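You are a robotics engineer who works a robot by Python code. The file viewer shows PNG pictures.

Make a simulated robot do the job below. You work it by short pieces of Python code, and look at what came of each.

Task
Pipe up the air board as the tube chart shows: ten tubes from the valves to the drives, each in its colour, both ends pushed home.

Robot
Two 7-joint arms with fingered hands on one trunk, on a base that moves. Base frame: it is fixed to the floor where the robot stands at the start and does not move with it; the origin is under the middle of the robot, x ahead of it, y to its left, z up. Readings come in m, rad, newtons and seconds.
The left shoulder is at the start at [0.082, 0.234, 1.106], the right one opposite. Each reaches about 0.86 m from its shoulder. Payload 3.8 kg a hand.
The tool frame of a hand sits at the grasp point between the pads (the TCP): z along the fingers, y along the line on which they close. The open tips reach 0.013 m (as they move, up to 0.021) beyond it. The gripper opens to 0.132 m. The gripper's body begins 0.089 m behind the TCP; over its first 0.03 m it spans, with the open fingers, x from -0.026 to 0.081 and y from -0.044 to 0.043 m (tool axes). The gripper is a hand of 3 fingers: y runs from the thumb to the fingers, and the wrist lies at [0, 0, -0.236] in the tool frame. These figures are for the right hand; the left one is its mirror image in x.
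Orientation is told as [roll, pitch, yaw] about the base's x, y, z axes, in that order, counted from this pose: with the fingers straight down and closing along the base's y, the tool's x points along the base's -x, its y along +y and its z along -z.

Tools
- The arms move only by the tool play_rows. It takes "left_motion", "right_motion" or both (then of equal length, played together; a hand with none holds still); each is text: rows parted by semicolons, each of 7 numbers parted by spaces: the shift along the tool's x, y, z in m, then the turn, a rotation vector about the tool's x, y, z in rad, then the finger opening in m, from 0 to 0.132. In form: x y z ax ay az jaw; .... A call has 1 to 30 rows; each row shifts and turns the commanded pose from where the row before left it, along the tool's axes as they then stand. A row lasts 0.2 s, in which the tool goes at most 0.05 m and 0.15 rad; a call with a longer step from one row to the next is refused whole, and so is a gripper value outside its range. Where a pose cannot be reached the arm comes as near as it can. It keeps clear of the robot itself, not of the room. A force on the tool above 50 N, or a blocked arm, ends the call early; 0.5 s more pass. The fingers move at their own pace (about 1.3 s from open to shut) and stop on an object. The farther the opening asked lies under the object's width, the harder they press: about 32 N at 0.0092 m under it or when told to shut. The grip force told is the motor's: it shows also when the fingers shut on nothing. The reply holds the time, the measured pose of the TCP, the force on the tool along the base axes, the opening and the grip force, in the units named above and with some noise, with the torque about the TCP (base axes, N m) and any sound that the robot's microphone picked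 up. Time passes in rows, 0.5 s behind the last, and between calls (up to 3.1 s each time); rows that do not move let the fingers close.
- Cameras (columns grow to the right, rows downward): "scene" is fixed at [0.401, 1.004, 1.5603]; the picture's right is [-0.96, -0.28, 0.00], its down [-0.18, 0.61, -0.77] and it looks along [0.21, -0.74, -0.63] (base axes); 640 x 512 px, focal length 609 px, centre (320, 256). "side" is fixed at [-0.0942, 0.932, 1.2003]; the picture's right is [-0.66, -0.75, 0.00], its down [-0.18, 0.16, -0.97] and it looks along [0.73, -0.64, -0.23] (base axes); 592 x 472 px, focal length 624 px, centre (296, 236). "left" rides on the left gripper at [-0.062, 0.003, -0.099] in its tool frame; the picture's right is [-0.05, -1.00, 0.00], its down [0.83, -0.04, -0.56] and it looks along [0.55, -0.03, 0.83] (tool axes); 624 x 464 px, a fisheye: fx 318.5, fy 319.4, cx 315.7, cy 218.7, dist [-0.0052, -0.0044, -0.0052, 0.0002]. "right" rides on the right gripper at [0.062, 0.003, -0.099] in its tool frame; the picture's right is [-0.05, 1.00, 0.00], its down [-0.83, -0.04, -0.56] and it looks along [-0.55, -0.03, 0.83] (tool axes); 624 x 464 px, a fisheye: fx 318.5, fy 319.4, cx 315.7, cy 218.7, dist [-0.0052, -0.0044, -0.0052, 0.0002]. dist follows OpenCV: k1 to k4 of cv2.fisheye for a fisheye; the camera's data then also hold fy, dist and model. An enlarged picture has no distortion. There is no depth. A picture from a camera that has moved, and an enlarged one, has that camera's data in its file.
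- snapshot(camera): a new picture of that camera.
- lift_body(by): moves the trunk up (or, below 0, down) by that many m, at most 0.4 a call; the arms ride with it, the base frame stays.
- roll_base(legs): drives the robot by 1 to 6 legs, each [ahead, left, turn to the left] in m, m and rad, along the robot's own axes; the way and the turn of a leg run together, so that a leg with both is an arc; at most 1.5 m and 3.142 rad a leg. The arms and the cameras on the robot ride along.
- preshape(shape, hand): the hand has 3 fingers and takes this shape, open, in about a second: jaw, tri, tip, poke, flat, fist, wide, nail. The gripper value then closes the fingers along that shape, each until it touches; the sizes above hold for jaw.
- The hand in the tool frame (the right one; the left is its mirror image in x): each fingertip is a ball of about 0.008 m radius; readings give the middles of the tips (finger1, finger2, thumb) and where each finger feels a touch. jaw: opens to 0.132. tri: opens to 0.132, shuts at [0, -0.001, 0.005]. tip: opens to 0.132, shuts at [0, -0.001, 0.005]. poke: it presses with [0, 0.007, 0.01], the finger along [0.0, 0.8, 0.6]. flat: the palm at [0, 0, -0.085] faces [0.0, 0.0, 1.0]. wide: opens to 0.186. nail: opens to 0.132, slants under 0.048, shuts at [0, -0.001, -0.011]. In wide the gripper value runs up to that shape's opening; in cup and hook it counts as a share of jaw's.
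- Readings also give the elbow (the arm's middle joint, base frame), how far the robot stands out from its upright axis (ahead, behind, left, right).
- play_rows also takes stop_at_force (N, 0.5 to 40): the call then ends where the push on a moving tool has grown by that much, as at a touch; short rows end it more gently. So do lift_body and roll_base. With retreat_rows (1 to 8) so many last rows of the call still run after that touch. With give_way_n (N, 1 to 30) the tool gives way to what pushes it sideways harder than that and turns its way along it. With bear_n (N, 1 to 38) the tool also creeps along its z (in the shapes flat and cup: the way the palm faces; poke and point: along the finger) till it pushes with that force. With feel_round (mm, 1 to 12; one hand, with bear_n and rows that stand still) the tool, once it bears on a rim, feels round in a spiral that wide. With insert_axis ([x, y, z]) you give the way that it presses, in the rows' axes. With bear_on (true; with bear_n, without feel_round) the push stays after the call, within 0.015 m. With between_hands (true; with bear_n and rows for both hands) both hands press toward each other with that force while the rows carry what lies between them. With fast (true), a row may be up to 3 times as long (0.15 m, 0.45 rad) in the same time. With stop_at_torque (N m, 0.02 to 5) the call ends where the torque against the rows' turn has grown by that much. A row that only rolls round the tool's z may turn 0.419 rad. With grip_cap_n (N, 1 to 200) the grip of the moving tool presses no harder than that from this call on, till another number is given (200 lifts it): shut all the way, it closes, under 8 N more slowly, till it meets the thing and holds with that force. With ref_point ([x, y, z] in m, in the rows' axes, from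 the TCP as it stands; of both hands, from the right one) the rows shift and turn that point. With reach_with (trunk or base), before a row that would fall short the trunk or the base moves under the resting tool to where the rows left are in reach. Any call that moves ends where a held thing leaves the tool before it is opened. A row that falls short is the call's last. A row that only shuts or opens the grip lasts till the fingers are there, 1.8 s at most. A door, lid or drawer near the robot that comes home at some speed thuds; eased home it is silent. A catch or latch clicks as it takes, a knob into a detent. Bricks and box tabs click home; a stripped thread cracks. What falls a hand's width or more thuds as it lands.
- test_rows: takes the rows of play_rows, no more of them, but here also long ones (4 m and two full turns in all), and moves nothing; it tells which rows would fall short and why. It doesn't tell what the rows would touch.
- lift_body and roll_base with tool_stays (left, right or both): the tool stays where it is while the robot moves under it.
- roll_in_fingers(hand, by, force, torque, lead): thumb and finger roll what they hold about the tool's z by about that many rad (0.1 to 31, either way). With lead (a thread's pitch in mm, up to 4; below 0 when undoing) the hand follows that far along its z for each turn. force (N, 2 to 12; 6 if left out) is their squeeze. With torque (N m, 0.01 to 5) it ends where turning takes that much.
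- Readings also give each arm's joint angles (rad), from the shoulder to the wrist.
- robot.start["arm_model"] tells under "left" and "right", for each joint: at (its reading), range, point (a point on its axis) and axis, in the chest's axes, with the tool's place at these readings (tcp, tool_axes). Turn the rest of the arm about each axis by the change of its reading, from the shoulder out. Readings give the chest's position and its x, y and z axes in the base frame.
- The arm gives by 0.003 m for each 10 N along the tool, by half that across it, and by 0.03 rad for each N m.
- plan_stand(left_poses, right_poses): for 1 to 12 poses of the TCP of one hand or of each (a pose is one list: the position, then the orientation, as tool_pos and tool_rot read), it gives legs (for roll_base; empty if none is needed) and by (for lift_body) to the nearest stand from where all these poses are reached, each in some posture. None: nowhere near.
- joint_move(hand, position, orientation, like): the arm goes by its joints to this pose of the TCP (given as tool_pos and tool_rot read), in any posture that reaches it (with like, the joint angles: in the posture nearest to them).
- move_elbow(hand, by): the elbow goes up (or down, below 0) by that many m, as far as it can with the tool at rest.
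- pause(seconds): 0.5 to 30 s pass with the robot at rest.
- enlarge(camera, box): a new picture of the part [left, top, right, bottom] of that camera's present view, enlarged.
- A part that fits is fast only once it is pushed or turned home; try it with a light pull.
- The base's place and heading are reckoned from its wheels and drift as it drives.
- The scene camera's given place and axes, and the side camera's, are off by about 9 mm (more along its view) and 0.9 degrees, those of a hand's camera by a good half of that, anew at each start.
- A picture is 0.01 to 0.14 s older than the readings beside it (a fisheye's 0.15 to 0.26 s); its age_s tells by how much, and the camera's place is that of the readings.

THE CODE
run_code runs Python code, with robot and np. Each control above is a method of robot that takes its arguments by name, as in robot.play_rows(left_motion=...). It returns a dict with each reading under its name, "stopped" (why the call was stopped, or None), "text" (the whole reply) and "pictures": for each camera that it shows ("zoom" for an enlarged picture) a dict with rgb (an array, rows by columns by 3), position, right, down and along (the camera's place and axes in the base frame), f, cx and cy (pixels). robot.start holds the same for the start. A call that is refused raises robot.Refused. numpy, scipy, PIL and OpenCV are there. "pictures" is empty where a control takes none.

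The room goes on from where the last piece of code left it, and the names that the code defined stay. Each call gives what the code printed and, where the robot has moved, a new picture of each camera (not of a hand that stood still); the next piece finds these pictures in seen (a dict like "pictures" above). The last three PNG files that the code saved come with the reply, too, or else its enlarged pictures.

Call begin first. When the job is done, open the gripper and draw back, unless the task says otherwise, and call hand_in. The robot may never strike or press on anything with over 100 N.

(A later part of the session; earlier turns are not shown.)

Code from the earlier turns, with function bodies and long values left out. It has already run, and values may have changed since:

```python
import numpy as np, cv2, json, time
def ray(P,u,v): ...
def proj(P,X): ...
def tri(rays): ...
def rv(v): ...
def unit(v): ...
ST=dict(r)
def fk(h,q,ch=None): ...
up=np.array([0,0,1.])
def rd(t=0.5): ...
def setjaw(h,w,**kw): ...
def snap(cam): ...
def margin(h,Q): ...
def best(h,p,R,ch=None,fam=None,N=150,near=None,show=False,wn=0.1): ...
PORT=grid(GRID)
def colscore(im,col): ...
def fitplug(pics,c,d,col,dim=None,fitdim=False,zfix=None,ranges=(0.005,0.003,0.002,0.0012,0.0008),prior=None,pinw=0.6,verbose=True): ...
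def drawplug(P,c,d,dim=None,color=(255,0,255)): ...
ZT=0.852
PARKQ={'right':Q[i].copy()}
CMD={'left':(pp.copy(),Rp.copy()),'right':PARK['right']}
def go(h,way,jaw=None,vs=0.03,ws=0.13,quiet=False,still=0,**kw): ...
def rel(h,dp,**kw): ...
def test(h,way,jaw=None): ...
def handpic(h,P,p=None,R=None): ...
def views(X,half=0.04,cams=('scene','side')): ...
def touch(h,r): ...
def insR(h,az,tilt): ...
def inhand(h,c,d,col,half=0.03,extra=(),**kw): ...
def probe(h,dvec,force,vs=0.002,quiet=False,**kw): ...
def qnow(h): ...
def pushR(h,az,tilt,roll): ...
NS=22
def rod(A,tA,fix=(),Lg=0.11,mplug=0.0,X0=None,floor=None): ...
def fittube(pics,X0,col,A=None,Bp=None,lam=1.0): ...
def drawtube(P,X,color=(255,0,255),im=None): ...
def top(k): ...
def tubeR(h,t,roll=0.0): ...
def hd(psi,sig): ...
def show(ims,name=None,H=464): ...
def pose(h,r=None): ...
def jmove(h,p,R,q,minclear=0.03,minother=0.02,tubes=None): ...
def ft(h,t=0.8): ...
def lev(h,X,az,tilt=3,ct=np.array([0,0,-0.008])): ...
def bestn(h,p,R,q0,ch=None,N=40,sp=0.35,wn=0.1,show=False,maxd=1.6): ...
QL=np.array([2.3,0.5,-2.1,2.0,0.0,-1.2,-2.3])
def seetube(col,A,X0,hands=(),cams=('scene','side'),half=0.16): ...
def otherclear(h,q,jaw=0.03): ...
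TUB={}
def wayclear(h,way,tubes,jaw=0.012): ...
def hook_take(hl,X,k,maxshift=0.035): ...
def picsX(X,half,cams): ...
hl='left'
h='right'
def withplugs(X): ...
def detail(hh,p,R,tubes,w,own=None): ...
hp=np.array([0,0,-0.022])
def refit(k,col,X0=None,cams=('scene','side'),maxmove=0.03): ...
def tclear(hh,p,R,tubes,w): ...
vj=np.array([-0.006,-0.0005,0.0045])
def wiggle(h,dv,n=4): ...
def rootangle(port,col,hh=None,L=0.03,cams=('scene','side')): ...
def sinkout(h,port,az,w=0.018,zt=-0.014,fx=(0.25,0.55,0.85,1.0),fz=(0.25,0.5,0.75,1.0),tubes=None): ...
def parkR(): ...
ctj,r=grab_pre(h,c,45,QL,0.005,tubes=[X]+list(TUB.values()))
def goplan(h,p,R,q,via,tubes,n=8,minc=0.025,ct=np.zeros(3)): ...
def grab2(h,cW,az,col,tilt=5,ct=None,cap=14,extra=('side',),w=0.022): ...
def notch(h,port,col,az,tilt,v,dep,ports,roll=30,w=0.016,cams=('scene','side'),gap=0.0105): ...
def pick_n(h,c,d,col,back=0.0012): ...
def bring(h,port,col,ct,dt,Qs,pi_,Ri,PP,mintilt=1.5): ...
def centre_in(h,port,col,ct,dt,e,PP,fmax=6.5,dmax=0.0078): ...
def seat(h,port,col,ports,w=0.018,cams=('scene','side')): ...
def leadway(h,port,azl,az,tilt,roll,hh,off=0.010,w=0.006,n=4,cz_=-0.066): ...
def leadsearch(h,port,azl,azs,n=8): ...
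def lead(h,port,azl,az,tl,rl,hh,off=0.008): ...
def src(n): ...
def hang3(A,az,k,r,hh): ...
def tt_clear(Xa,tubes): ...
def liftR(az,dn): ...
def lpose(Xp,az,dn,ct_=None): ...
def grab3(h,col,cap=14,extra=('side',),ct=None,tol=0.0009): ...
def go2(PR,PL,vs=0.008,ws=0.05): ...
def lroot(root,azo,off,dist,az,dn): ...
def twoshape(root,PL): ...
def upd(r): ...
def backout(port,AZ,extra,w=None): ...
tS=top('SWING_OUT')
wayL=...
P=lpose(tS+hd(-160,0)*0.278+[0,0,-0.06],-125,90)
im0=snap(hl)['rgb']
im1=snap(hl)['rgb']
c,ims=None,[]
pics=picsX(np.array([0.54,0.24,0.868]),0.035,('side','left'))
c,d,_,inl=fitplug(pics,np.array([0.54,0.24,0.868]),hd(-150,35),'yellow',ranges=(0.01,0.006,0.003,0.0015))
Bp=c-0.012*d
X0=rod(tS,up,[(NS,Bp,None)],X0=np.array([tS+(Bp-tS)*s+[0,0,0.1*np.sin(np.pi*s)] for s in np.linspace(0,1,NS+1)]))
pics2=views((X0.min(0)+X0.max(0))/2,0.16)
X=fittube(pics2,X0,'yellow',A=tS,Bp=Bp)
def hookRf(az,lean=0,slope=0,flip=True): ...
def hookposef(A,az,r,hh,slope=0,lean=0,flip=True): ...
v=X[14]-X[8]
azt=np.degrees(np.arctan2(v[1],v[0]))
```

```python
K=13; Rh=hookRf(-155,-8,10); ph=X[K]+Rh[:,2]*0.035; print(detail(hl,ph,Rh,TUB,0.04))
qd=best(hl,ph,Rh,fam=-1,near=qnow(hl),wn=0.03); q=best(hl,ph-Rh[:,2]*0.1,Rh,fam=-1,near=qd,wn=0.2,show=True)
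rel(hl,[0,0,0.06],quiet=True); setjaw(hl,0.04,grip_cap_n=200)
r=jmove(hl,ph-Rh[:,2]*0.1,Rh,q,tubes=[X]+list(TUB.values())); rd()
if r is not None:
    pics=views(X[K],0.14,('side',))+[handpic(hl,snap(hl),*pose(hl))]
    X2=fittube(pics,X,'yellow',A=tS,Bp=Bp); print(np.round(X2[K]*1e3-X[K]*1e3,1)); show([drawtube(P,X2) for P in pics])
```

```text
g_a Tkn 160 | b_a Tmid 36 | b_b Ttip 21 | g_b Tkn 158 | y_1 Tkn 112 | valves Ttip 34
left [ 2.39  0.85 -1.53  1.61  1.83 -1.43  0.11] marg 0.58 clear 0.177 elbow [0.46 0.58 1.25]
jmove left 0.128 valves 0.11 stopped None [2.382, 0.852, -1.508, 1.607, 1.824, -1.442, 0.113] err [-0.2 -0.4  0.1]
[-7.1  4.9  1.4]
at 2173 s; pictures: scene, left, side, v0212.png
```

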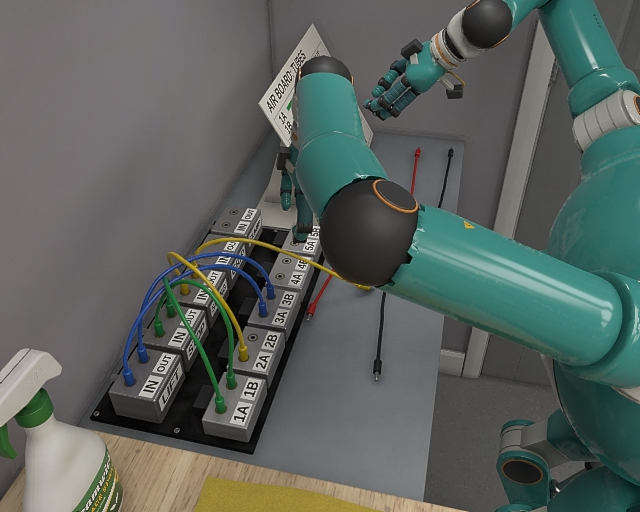

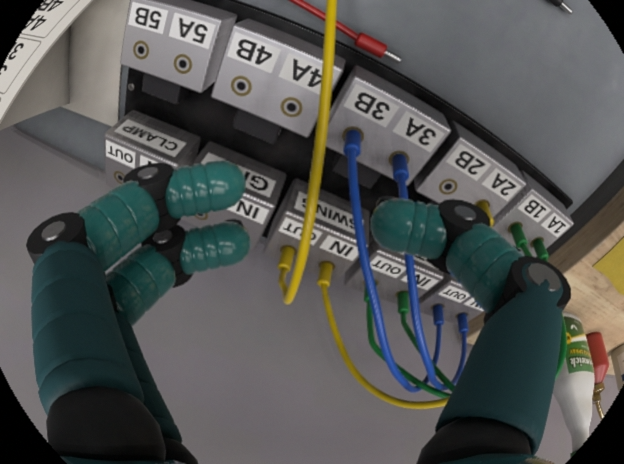

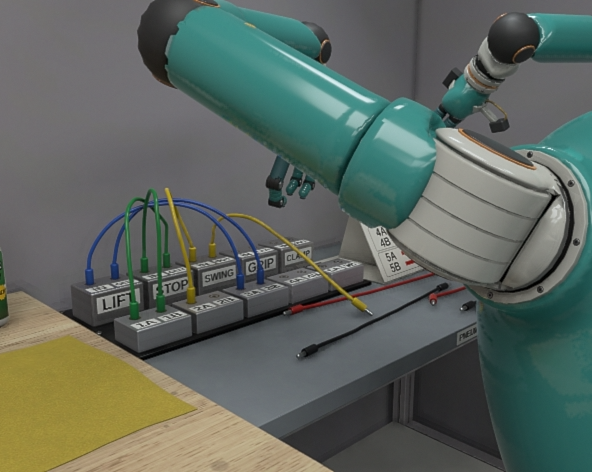

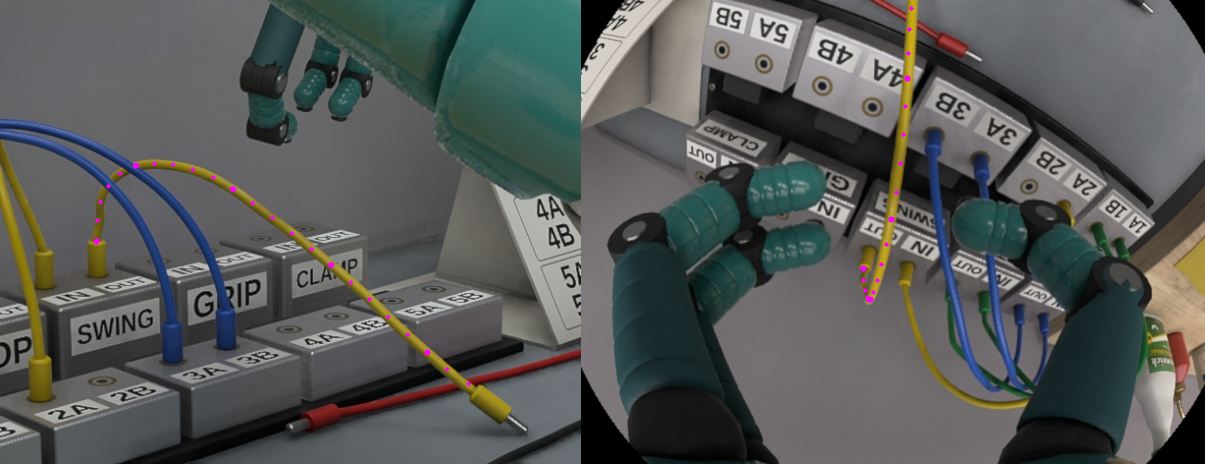

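```python
X=X2; ph=X[K]+Rh[:,2]*0.035; print(detail(hl,ph,Rh,TUB,0.04))
ok=tclear(hl,ph,Rh,list(TUB.values()),0.04)>0.008 and hook_take(hl,X,K); print(ok,ft(hl)[0]); im0=snap(hl)['rgb']
if ok:
    way=[hookposef(tS,*s) for s in [(-166,0.145,0.075,8,-8),(-164,0.122,0.118,5,-8),(-162,0.105,0.145,3,-8)]]
    wayclear(hl,way,list(TUB.values()),jaw=0.002); tt=test(hl,way); print(tt[:150])
    if 'every row' in tt:
        for P in way:
            go(hl,P,vs=0.01,ws=0.06,quiet=True); print(ft(hl)[0],end=' ')
        rd(2.0)
    show([im0]+[P['rgb'] for P in views(np.array([0.65,0.28,1.02]),0.13)])
```

```text
g_a box 163 | b_a Tmid 39 | b_b Ttip 27 | g_b Tkn 155 | y_1 Tkn 110 | valves Ttip 35
room 0.130 tubes [0.058]
room 0.035 tubes [0.018]
True [-0.06  0.01  0.13]
room 0.038 tubes [0.144 0.043 0.027 0.147 0.116]
room 0.098 tubes [0.139 0.051 0.034 0.137 0.111]
room 0.133 tubes [0.14  0.066 0.05  0.136 0.11 ]
every row is in reach
[-0.71  0.02 -0.22] [ 0.13 -0.12 -0.34] [ 0.21  0.21 -0.9 ]
at 2187 s; pictures: scene, left, side, v0213.png
```

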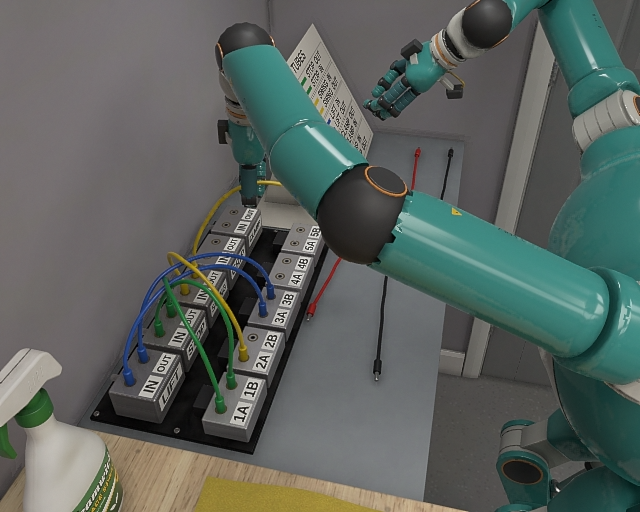

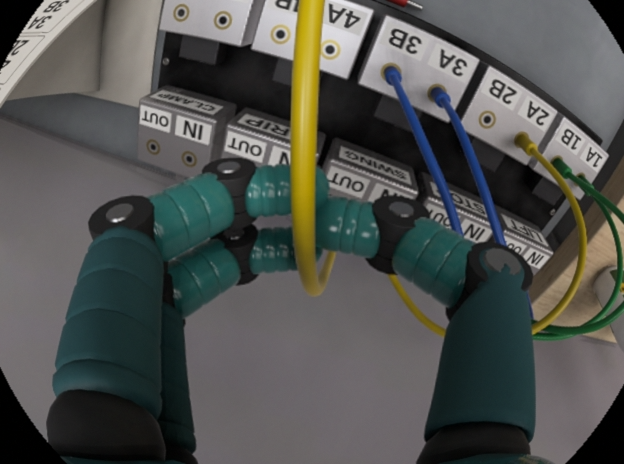

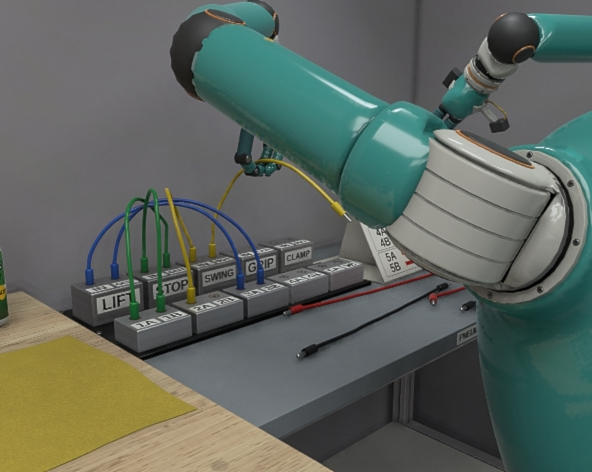

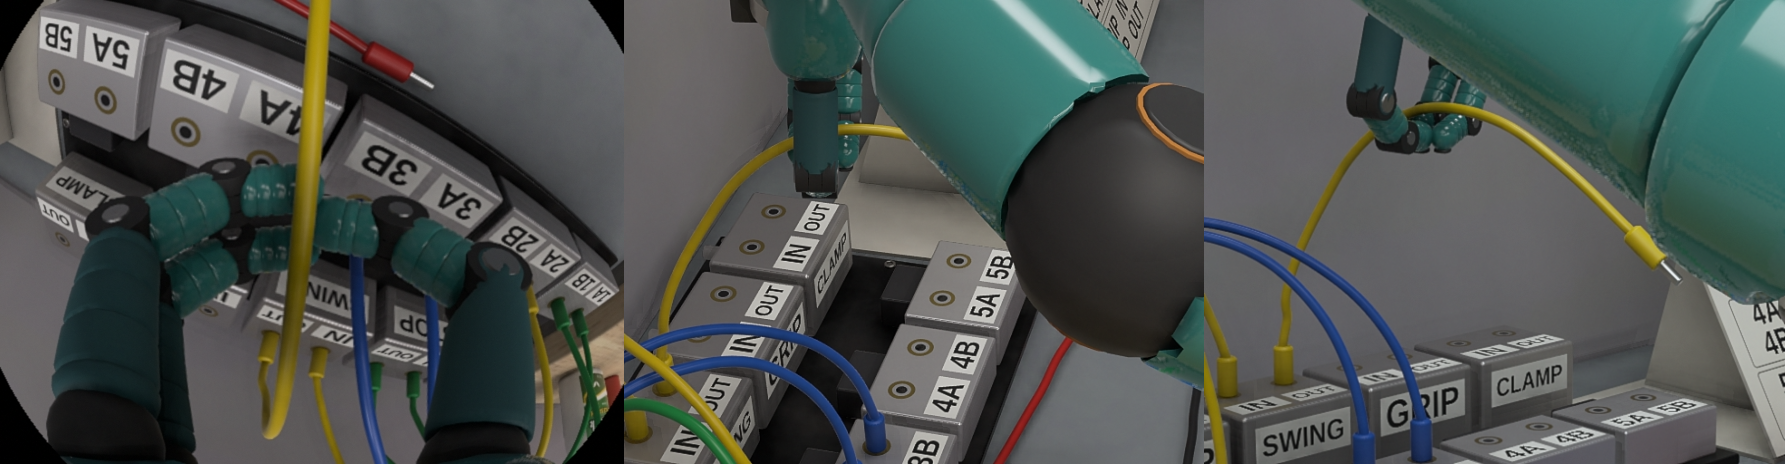

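```python
Hk=CMD[hl][0]+CMD[hl][1]@hp
Ps=views(np.array([0.57,0.25,1.02]),0.06,('side',))[0]
m=(colscore(Ps['rgb'],'yellow')>0.5).astype(np.uint8); D=cv2.blur(cv2.distanceTransform(m,cv2.DIST_L2,5),(15,15)); v_,u_=np.unravel_index(D.argmax(),D.shape)
o,dr=ray(Ps,u_,v_); n=hd(-161+90,0); t=((Hk-o)@n)/(dr@n); c=o+dr*t; print(c)
c,d,_,inl=fitplug([Ps],c,hd(-161,48),'yellow',ranges=(0.004,0.002,0.001),prior=lambda c_,d_:[((c_-Hk)@n)*1000,(d_@n)*50])
def Qd(d): w=np.cross(-up,d); return rv(unit(w)*np.arcsin(min(np.linalg.norm(w),1))) if np.linalg.norm(w)>1e-6 else np.eye(3)
def gpose(c,d,az,tilt=4,ct_=None):
    R=Qd(d)@insR(h,az,tilt); return c-R@(ctj if ct_ is None else ct_),R
X=hang3(tS,-162,13,0.105,0.145); X+=np.linspace(0,1,NS+1)[:,None]**4*(c-0.012*d-X[-1])
for az in (10,20,30):
    P=gpose(c,d,az); q=bestn(h,P[0]-0.045*P[1][:,2],P[1],QL,wn=0.02,show=True,sp=0.6,maxd=2.5); q2=bestn(h,*P,q); print(az,otherclear(h,q),otherclear(h,q2),detail(h,*P,TUB,0.03))
show([drawplug(Ps,c,d)])
```

```text
[0.566  0.2501 1.0231]
plug yellow [0.5629 0.249  1.0195] [-0.6386 -0.2201 -0.7374] inl 21 / 42 
[ 2.84  0.94 -1.78  2.36  1.42 -1.25 -2.92] marg 0.08 arm 0.037 all 0.174
10 0.08373303040794114 0.05330174391252573 g_a Ttip 252 | b_a Ttip 150 | b_b Ttip 133 | g_b Tmid 237 | y_1 Tmid 210 | valves F2tip 130
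none
Traceback (most recent call last):
  File "code332", line 11, in <module>
    P=gpose(c,d,az); q=bestn(h,P[0]-0.045*P[1][:,2],P[1],QL,wn=0.02,show=True,sp=0.6,maxd=2.5); q2=bestn(h,*P,q); print(az,otherclear(h,q),otherclear(h,q2),detail(h,*P,TUB,0.03))
                                                                                                   ~~~~~^^^^^^^^
  File "code133", line 2, in bestn
    m=AMc[h]; Q,ok=ikb(h,np.array(p,float),R,Q0=np.clip(q0+rng.normal(0,sp,(N,7)),m['lo'],m['hi']),ch=ch); Q=Q[ok]
                                                        ~~^~~~~~~~~~~~~~~~~~~~~~~
TypeError: unsupported operand type(s) for +: 'NoneType' and 'float'
at 2187 s; pictures: 3665_zoom.png
```

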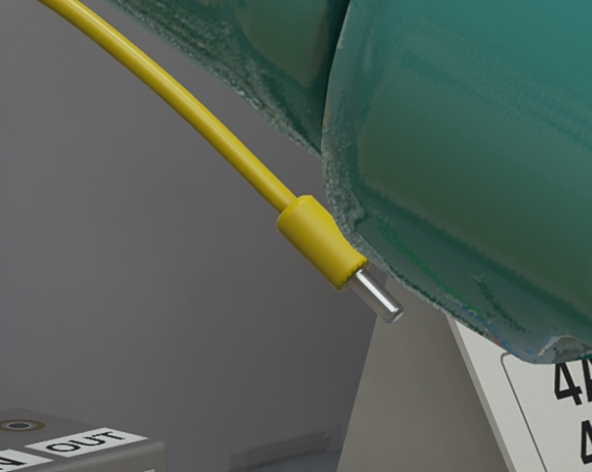

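```python
for az in (-40,-20,0,20,40,60,80):
    P=gpose(c,d,az); print(az,np.round(P[1][:,2],2),end=' '); q=best(h,P[0]-0.04*P[1][:,2],P[1],fam=-1,near=QL,wn=0.02,show=True)
    if q is not None:
        q2=bestn(h,*P,q); print('    ',None if q2 is None else (np.round(q2,2),round(otherclear(h,q2),3)))
```

```text
-40 [ 0.59 -0.7  -0.4 ] right [ 2.8   0.15 -1.91  1.65  1.76 -1.9  -2.8 ] marg 0.11 clear 0.019 elbow [0.39 0.2  1.3 ]
     (array([ 2.76,  0.21, -1.96,  1.7 ,  1.7 , -1.85, -2.78]), 0.034)
-20 [ 0.7  -0.42 -0.57] right [ 2.7   0.46 -1.67  1.99  1.55 -1.83 -2.77] marg 0.17 clear 0.044 elbow [0.42 0.1  1.31]
     (array([ 2.68,  0.49, -1.77,  2.  ,  1.49, -1.74, -2.78]), 0.058)
0 [ 0.72 -0.1  -0.69] right [ 2.74  0.77 -1.67  2.26  1.45 -1.5  -2.85] marg 0.15 clear 0.027 elbow [0.41 0.01 1.33]
     (array([ 2.74,  0.75, -1.81,  2.23,  1.36, -1.4 , -2.84]), 0.053)
20 [ 0.65  0.24 -0.73] right [ 1.81  0.79 -0.67  2.4   1.14 -1.96  2.96] marg 0.04 clear 0.068 elbow [ 0.49 -0.07  1.09]
     (array([ 1.74,  0.78, -0.73,  2.34,  1.01, -1.89,  2.89]), 0.055)
40 [ 0.49  0.55 -0.68] right [ 1.41  0.68 -0.19  2.38  1.18 -1.87  2.51] marg 0.13 clear 0.058 elbow [ 0.46 -0.08  0.98]
     (array([ 1.38,  0.69, -0.31,  2.33,  1.08, -1.75,  2.48]), 0.063)
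60 [ 0.27  0.78 -0.56] right [ 1.21  0.96 -0.16  2.22  1.57 -1.33  2.17] marg 0.29 clear 0.061 elbow [ 0.4  -0.17  0.98]
     (array([ 1.23,  0.9 , -0.28,  2.2 ,  1.45, -1.29,  2.18]), 0.074)
80 [ 0.01  0.93 -0.38] right [ 1.12  0.99 -0.21  1.96  1.99 -1.18  1.67] marg 0.55 clear 0.050 elbow [ 0.38 -0.19  0.96]
     (array([ 1.18,  0.98, -0.35,  1.98,  1.94, -1.06,  1.69]), 0.087)
at 2187 s; pictures: none, as the robot has not moved
```

```python
r0=np.linalg.norm((c-tS)[:2]); z0=c[2]; print(r0)
for azh in (180,170,160,152):
    Pl=hookposef(tS,azh,0.105,0.145,3,-8); ql=bestn(hl,*Pl,qnow(hl)); cc=tS+hd(azh,0)*r0; cc[2]=z0; dd=hd(azh,47)
    print(azh,np.round(cc,3),detail(hl,*Pl,TUB,0.04),None if ql is None else round(float(margin(hl,ql)),2))
    for az in (0,15,30):
        P=gpose(cc,dd,az); print('   ',az,np.round(P[1][:,2],2),end=' '); q=bestn(h,P[0]-0.04*P[1][:,2],P[1],np.array([2.4,0.7,-1.9,2.1,0.8,-1.3,-2.5]),wn=0.02,show=True,sp=0.5,maxd=1.8)
```

```text
0.24425213423350917
180 [0.55  0.327 1.019] g_a Tmid 101 | b_a Tmid 49 | b_b Tmid 45 | g_b Tkn 93 | y_1 Tmid 71 | wall box 131 0.49
    0 [ 0.68  0.   -0.73] [ 2.63  0.63 -1.5   2.1   1.45 -1.55 -2.67] marg 0.33 arm 0.035 all 0.175
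    15 [ 0.66  0.26 -0.71] [ 2.58  0.86 -1.51  2.3   1.29 -1.3  -2.7 ] marg 0.21 arm 0.033 all 0.170
    30 [ 0.58  0.5  -0.64] [ 2.81  1.05 -1.91  2.42  1.05 -0.76 -2.61] marg 0.09 arm 0.069 all 0.162
170 [0.554 0.369 1.019] g_a Tmid 84 | b_a Tmid 40 | b_b Tmid 38 | g_b Tkn 76 | y_1 Tmid 51 | wall box 127 0.48
    0 [ 0.69  0.05 -0.72] [ 2.55  0.53 -1.42  2.01  1.36 -1.6  -2.58] marg 0.40 arm 0.044 all 0.171
    15 [ 0.68  0.31 -0.67] [ 2.57  0.75 -1.51  2.24  1.2  -1.29 -2.53] marg 0.27 arm 0.030 all 0.164
    30 [ 0.61  0.54 -0.57] [ 2.4   0.95 -1.49  2.4   0.93 -1.09 -2.57] marg 0.12 arm 0.055 all 0.156
160 [0.565 0.41  1.019] g_a Tmid 67 | b_a Tmid 33 | b_b Tmid 33 | g_b Tkn 63 | y_1 Tmid 33 | wall box 120 0.48
    0 [ 0.72  0.1  -0.69] [ 2.54  0.45 -1.43  1.92  1.28 -1.57 -2.47] marg 0.42 arm 0.051 all 0.162
    15 [ 0.71  0.35 -0.61] [ 2.41  0.62 -1.39  2.17  1.03 -1.43 -2.45] marg 0.34 arm 0.035 all 0.155
    30 [ 0.66  0.57 -0.49] [ 2.39  0.82 -1.54  2.34  0.73 -1.13 -2.35] marg 0.17 arm 0.052 all 0.146
152 [0.579 0.441 1.019] g_a Tmid 55 | b_a Tmid 30 | b_b Tmid 29 | g_b Tmid 54 | y_1 Tmid 20 | wall box 113 0.47
    0 [ 0.75  0.13 -0.65] [ 2.53  0.38 -1.44  1.84  1.2  -1.55 -2.4 ] marg 0.44 arm 0.060 all 0.152
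    15 [ 0.75  0.37 -0.55] [ 2.41  0.54 -1.43  2.1   0.92 -1.43 -2.34] marg 0.41 arm 0.047 all 0.144
    30 [ 0.7   0.59 -0.41] [ 2.35  0.71 -1.56  2.27  0.58 -1.19 -2.23] marg 0.24 arm 0.059 all 0.135
at 2187 s; pictures: none, as the robot has not moved
```

```python
way=[hookposef(tS,a,0.105,0.147,3,-8) for a in (185,172,160)]
print(test(hl,way)[:100])
for P in way: go(hl,P,vs=0.008,ws=0.05,quiet=True); print(ft(hl)[0],end=' ')
rd(2.5)
def slantplug(col,c0,d0,azh,Hk,half=0.06):
    Ps=views(c0,half,('side',))[0]
    m=(colscore(Ps['rgb'],col)>0.5).astype(np.uint8); D=cv2.blur(cv2.distanceTransform(m,cv2.DIST_L2,5),(15,15)); u0,v0=proj(Ps,c0); vv,uu=np.mgrid[:D.shape[0],:D.shape[1]]
    v_,u_=np.unravel_index((D-0.01*np.hypot(uu-u0,vv-v0)).argmax(),D.shape)
    o,dr=ray(Ps,u_,v_); return o,dr,Ps
c0=tS+hd(164,0)*r0; c0[2]=z0
V=views(c0,0.07); show([P['rgb'] for P in V]+[snap('right')['rgb']])
```

```text
every row is in reach
[ 0.4   0.11 -0.7 ] [ 0.32  0.05 -0.91] [ 0.27 -0.12 -0.54]
at 2196 s; pictures: scene, left, side, v0214.png
```

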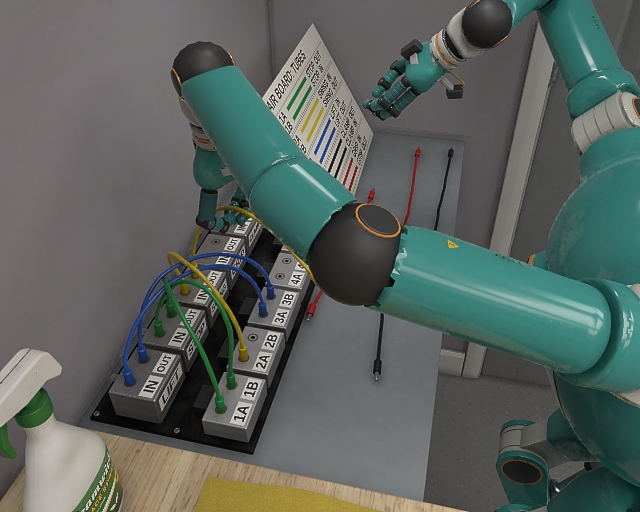

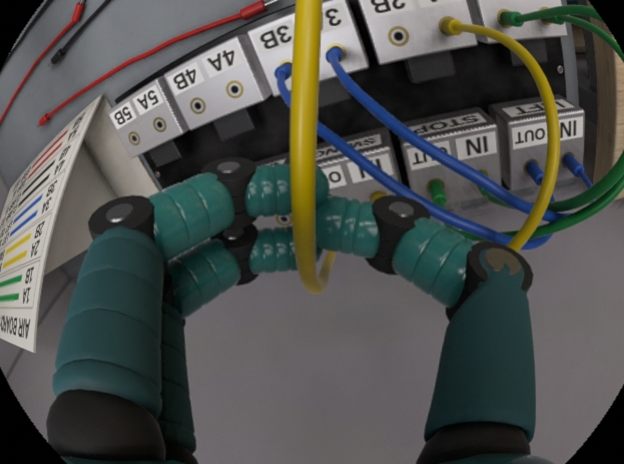

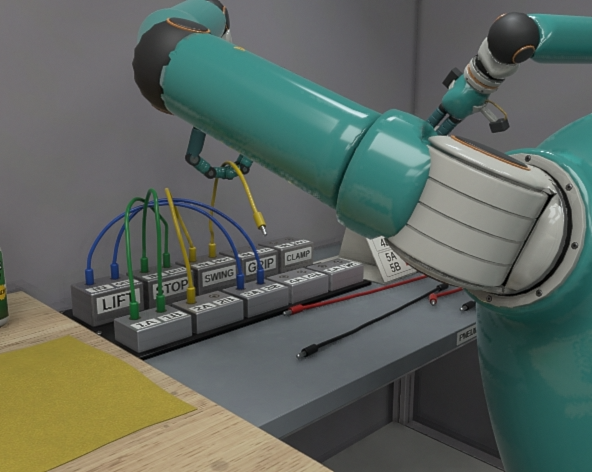

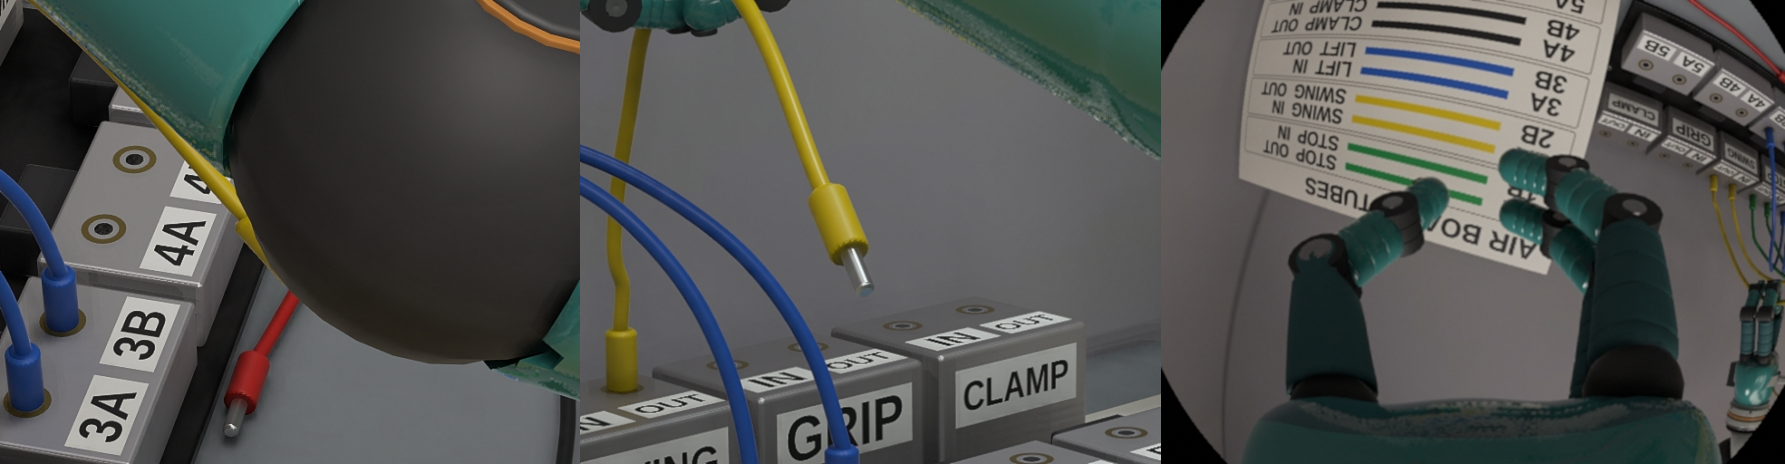

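```python
c,e_=tri([ray(V[0],256*V[0]['rgb'].shape[0]/464,234*V[0]['rgb'].shape[0]/464),ray(V[1],258*V[1]['rgb'].shape[0]/464,220*V[1]['rgb'].shape[0]/464)]); print(c,e_)
pics=picsX(c,0.03,('scene','side')); c,d,_,inl=fitplug(pics,c,hd(163,50),'yellow',ranges=(0.004,0.002,0.001),prior=lambda c_,d_:(d_-hd(163,50))*20)
X=hang3(tS,161,13,0.105,0.147); X+=np.linspace(0,1,NS+1)[:,None]**4*(c-0.012*d-X[-1]); pl=np.array([c+d*s for s in (-0.012,0,0.013,0.026)])
AZ=12; P=gpose(c,d,AZ); pa=P[0]-0.05*P[1][:,2]; qa=bestn(h,pa,P[1],np.array([2.41,0.6,-1.39,2.15,1.05,-1.43,-2.45]),wn=0.03,show=True)
setjaw(h,0.03)
ok=goplan(h,pa,P[1],qa,[(0.54,0.14,1.08),(0.52,0.28,1.06)],[X,pl]+list(TUB.values()),n=6)
if ok:
    rd(1.0); p,R=pose(h); c1,d1,ims=inhand(h,R.T@(c-p),R.T@d,'yellow',extra=('side',),ranges=(0.006,0.004,0.002,0.001)); print(c1,d1); show(ims)
```

```text
[0.5678 0.4008 1.0225] [0.0005793107799303489, 0.0005793107799302811]
plug yellow [0.5626 0.4044 1.0235] [-0.6394  0.0907 -0.7635] inl 45 / 66 
[ 2.55  0.59 -1.42  2.1   1.22 -1.46 -2.59] marg 0.41 arm 0.031 all 0.173
clear 0.100 other 0.100 tubes 0.043
right at [0.5251 0.3909 1.0605] cmd-meas [-0.2 -0.6  0.5] 0.2deg F [0.3, -0.1, 0.5] w 0.0307 g 0.2 q [ 2.52  0.58 -1.42  2.1   1.21 -1.47 -2.59]
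plug yellow [-0.0032 -0.0053  0.0552] [-0.9812 -0.188  -0.0438] inl 93 / 102 
[-0.0032 -0.0053  0.0552] [-0.9812 -0.188  -0.0438]
at 2204 s; pictures: scene, right, side, v0215.png
```

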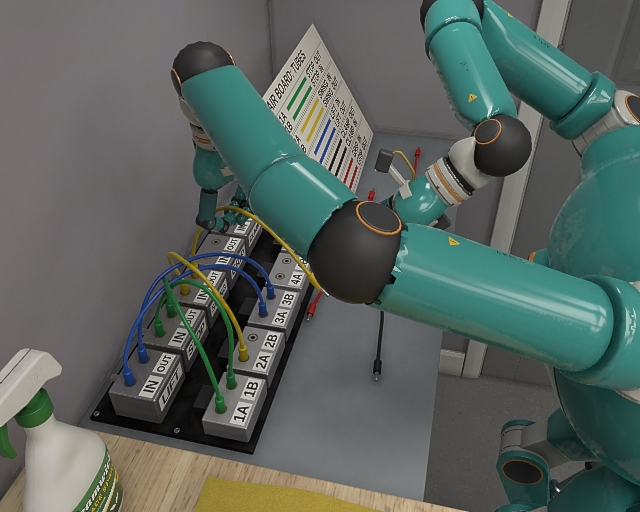

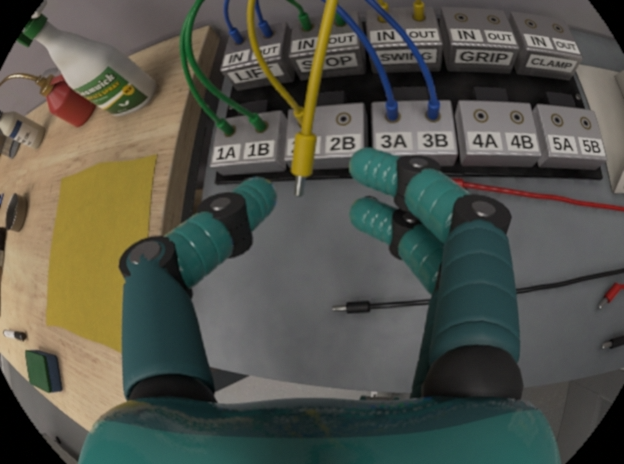

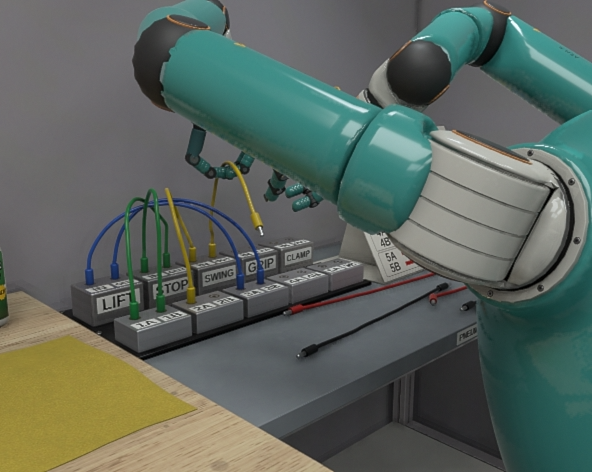

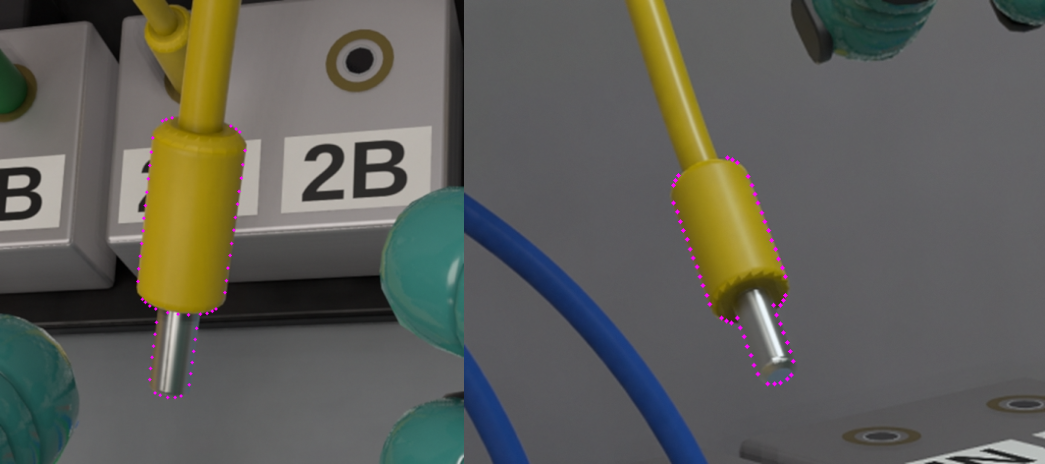

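```python
def grab4(h,col,cap=14,extra=('side',),ct=None,tol=0.0009,dt0=None):
    ct=np.array([-0.0016,-0.0005,0.0048]) if ct is None else ct; R=CMD[h][1]; dt0=np.array([-0.997,0,0.07]) if dt0 is None else dt0
    for it in range(4):
        cs=[]
        for j in range(2):
            rd(0.5)
            c1,d1,ims=inhand(h,ct,dt0,col,extra=extra,ranges=(0.004,0.003,0.002,0.001),prior=lambda c,d:(d-dt0)*40,verbose=False); cs.append(c1)
        c1=np.mean(cs,0); print(np.round(np.array(cs)*1e3,1).tolist(),np.round(d1,2)); dv=np.linalg.norm((c1-ct)*[0.8,0.5,1])
        if dv<tol*(1+0.15*it): break
        if dv>0.005: return None,None,ims
        rel(h,R@(c1-ct)*0.6,vs=0.002,quiet=True)
    else: return None,None,ims
    setjaw(h,0.0,grip_cap_n=5); setjaw(h,0.0,grip_cap_n=cap); r=rd(1.0); print('w',ST[h+'_grip_width'],ST[h+'_grasp_force'],touch(h,r))
    c3,d3,ims2=inhand(h,ct,d1,col,ranges=(0.002,0.001,0.0008),prior=lambda c,d:[(c[2]-ct[2])*300,(d[2]-d1[2])*20])
    return c3,d3,ims+ims2
c=CMD[h][0]+CMD[h][1]@c1; d=CMD[h][1]@d1; print(c,d)
P=gpose(c,d,AZ); way=[(P[0]-0.045*P[1][:,2],P[1]),(P[0]-0.02*P[1][:,2],P[1]),P]; tt=test(h,way); print(tt[:100],otherclear(h,bestn(h,*P,qnow(h))))
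if 'every row' in tt:
    go(h,way,vs=0.008,ws=0.05,quiet=True); setjaw(h,0.022)
    ct,dt,ims=grab4(h,'yellow'); print(ct,dt); show(ims)
```

```text
[0.5613 0.4091 1.0236] [-0.7329  0.2435 -0.6353]
every row is in reach 0.05639816143552059
[[-2.9, 0.6, 6.5], [-2.8, 0.4, 6.5]] [-1.    0.    0.07]
[[-1.4, -0.3, 4.2], [-1.4, -0.3, 4.1]] [-1.    0.    0.07]
w 0.0089 13.9 [[0.009, 0.0062, 0.0051], [-0.0107, 0.0064, 0.0049], [0.0003, -0.0059, 0.0038]]
plug yellow [-0.0027  0.0004  0.0046] [-0.9961 -0.0628  0.0616] inl 39 / 48 
[-0.0027  0.0004  0.0046] [-0.9961 -0.0628  0.0616]
at 2213 s; pictures: scene, right, side, v0216.png
```

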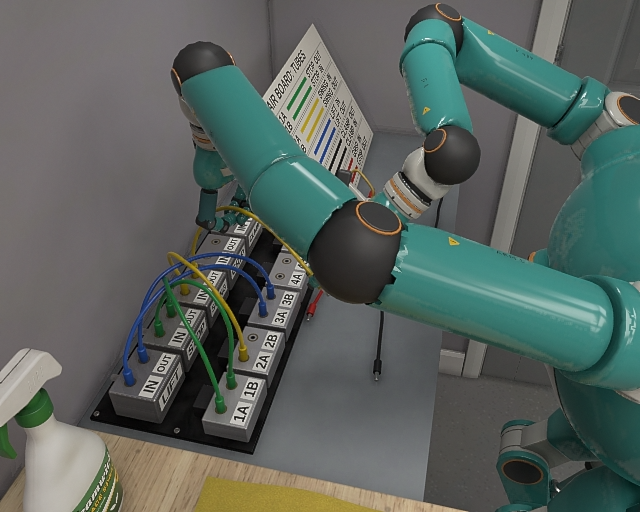

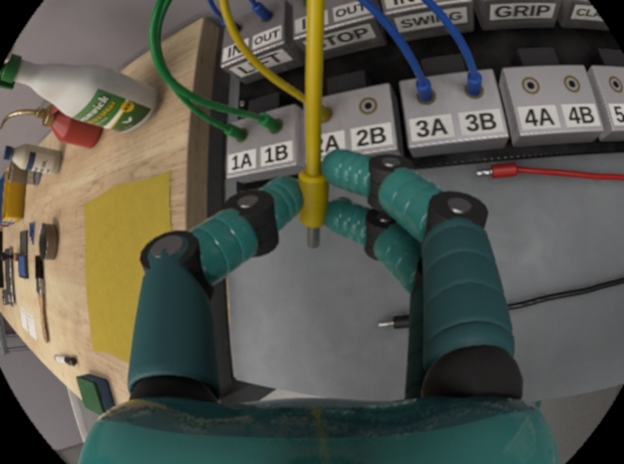

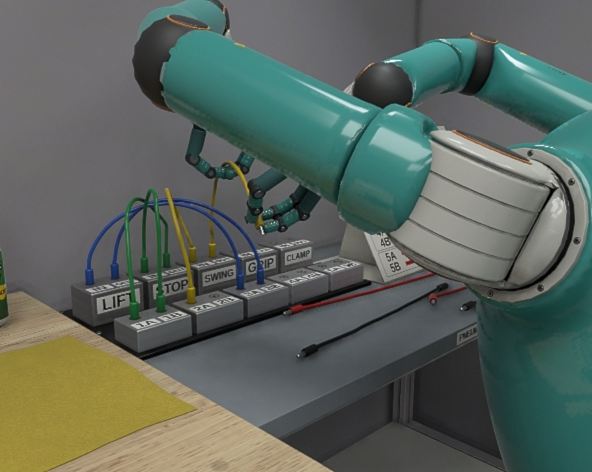

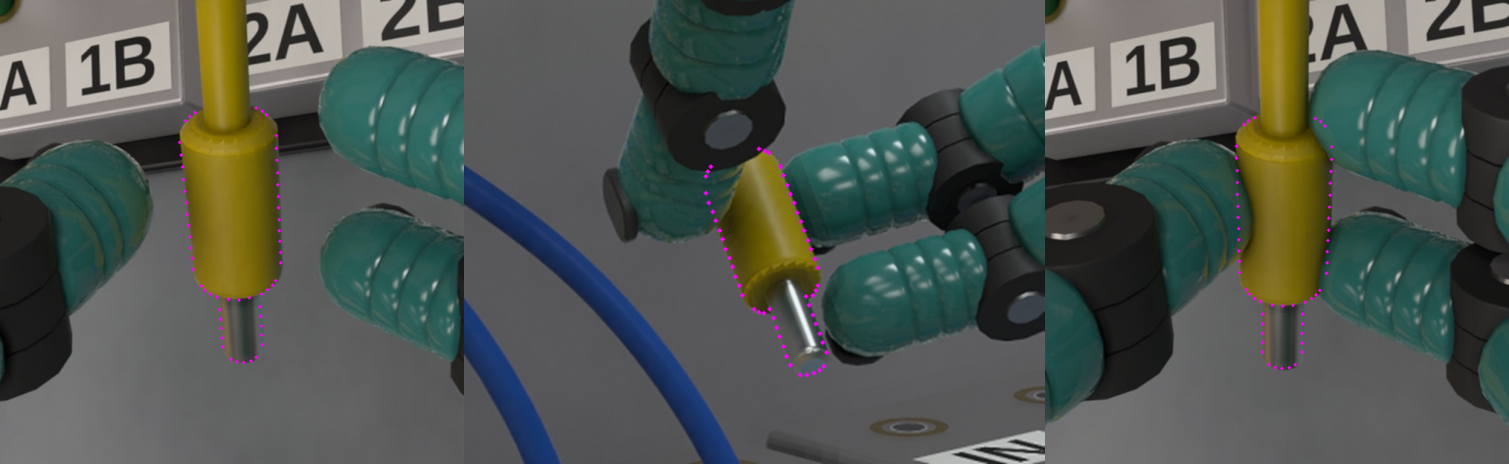

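```python
P=gpose(np.array([0.578,0.403,1.018]),hd(162,58),10,ct_=ct); print(otherclear(h,bestn(h,*P,qnow(h))),test(h,P)[:50])
go(h,P,vs=0.005,ws=0.04,quiet=True); rel(hl,[0,0,-0.01],vs=0.005,quiet=True); print(ST[h+'_grip_width'],ft(hl)[0])
setjaw(hl,0.04,grip_cap_n=200); rd(0.7)
cP=CMD[h][0]+CMD[h][1]@ct; dP=CMD[h][1]@dt
X0=rod(tS,up,[(NS,cP-0.012*dP,dP)],Lg=0.11,X0=X)
pics=views(X0[11],0.14)+[handpic(hl,snap(hl),*pose(hl))]; X=fittube(pics,X0,'yellow',A=tS,Bp=cP-0.012*dP)
p,Rl=CMD[hl]; Xt=(X-p)@Rl; i=np.abs(Xt[:,0]).argmin(); print(np.round(Xt[i-1:i+2]*1e3,1)); show([drawtube(P,X) for P in pics])
```

```text
0.07313687062232879 every row is in reach
0.0089 [-0.18  0.   -0.02]
[[ 15.   -1.8 -33.3]
 [  0.2  -0.5 -37.6]
 [-15.    0.6 -39.9]]
at 2219 s; pictures: scene, right, left, side, v0217.png
```

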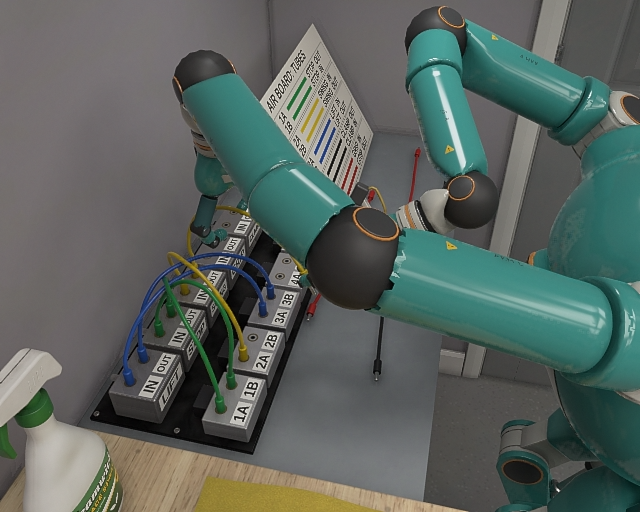

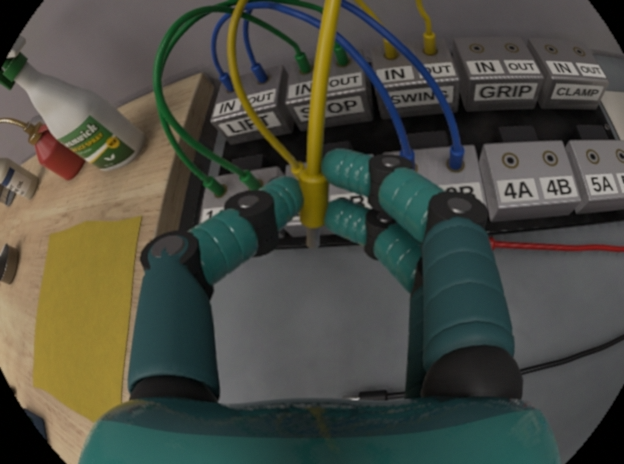

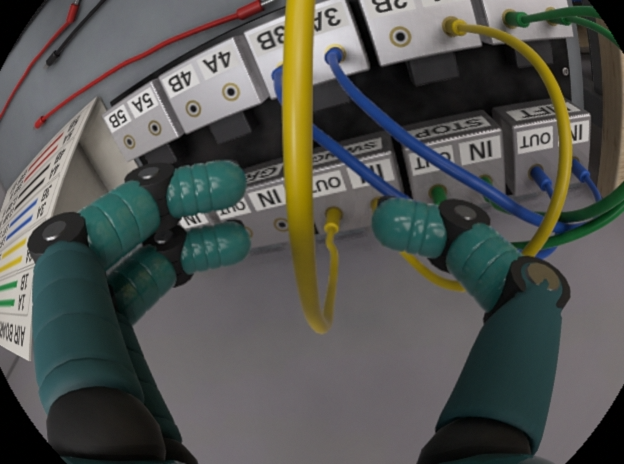

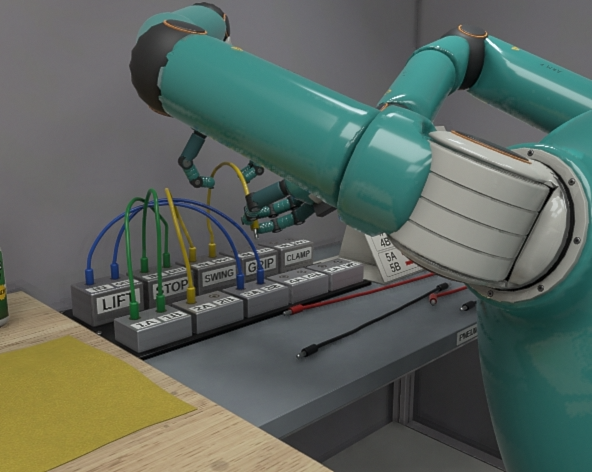

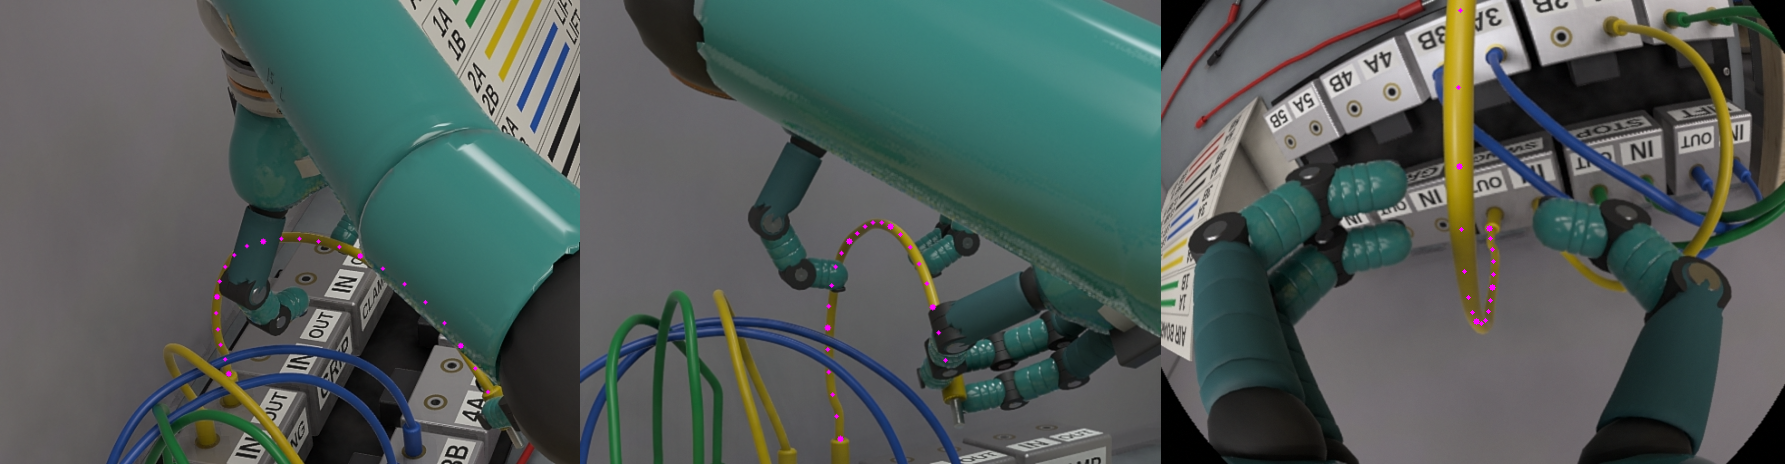

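```python
go(hl,(p-Rl[:,2]*0.06,Rl),vs=0.012,quiet=True); go(hl,(p-Rl[:,2]*0.09+[0,0.03,0.0],Rl),vs=0.025,quiet=True)
t,R_,_,_=fk(hl,PARKQ[hl]); r=jmove(hl,t,R_,PARKQ[hl],tubes=list(TUB.values())+[X])
for k,cl in (('y_1','yellow'),('b_a','blue'),('b_b','blue')): _=refit(k,cl)
PV=PORT['2B']
for az in (-8,-4,0,4,8,12):
    print(az,'ins',detail(h,*lev(h,PV+[0,0,0.018],az,4,ct),TUB,0.008))
    R=pushR(h,az,10,30); print('    push',detail(h,top('2B')+[0,0,0.008]-R@vj,R,TUB,0.016))
    q=bestn(h,*lev(h,PV+[0,0,0.018],az,4,ct),qnow(h),sp=0.6,maxd=2.2,show=True)
```

```text
jmove left 0.09 bottle 0.107 stopped None [2.342, 1.669, -0.92, 1.539, 1.595, -1.62, -1.203] err [ 1.1  0.1 -0. ]
y_1 moved 0.7
b_a moved 1.9
b_b moved 2.1
-8 ins g_a Tkn 80 | b_a F1mid 21 | b_b F1mid 57 | g_b Tkn 44 | y_1 Tmid 1 | valves F2mid -2
    push g_a Tkn 82 | b_a F2mid 19 | b_b F2mid 53 | g_b Tkn 46 | y_1 Tmid 2 | valves Tkn 11
[ 2.36 -0.11 -2.11  1.41  0.74 -1.71 -2.28] marg 0.29 arm 0.035 all -0.002
-4 ins g_a Tkn 84 | b_a F1mid 19 | b_b F1mid 55 | g_b Tkn 48 | y_1 Tmid 4 | valves F2mid -2
    push g_a Tkn 86 | b_a F2mid 17 | b_b F2mid 51 | g_b Tmid 50 | y_1 Tmid 4 | valves Tkn 11
[ 2.37 -0.08 -2.12  1.48  0.69 -1.68 -2.24] marg 0.32 arm 0.035 all -0.002
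0 ins g_a Tkn 88 | b_a F1mid 16 | b_b F1mid 54 | g_b Tmid 52 | y_1 Tmid 6 | valves F2mid -2
    push g_a Tkn 90 | b_a F2mid 14 | b_b F2mid 49 | g_b Tmid 51 | y_1 Tmid 7 | valves Tkn 11
[ 2.41 -0.06 -2.16  1.55  0.66 -1.64 -2.19] marg 0.35 arm 0.035 all -0.002
4 ins g_a Tkn 92 | b_a F1mid 14 | b_b F1mid 52 | g_b Tmid 53 | y_1 Tmid 8 | valves F2mid -2
    push g_a Tmid 94 | b_a F2mid 12 | b_b F2mid 48 | g_b Tmid 53 | y_1 Tmid 9 | valves Tkn 12
[ 2.4  -0.01 -2.16  1.62  0.57 -1.62 -2.19] marg 0.38 arm 0.035 all -0.002
8 ins g_a Tmid 96 | b_a F1mid 12 | b_b F1kn 50 | g_b Tmid 55 | y_1 Tmid 11 | valves F2mid -2
    push g_a Tmid 96 | b_a F2mid 10 | b_b F2mid 46 | g_b Tmid 55 | y_1 Tmid 12 | valves Tmid 12
[ 2.38  0.04 -2.16  1.67  0.47 -1.61 -2.19] marg 0.40 arm 0.035 all -0.002
12 ins g_a Tmid 98 | b_a F1mid 10 | b_b F1kn 46 | g_b Tmid 57 | y_1 Tmid 13 | valves F2mid -2
    push g_a Tmid 98 | b_a F2mid 8 | b_b F2kn 44 | g_b Tmid 57 | y_1 Tmid 14 | valves Tmid 12
[ 2.33  0.11 -2.13  1.73  0.34 -1.6  -2.23] marg 0.40 arm 0.035 all -0.002
at 2224 s; pictures: scene, left, side, 3728_zoom.png, 3729_zoom.png, 3730_zoom.png
```

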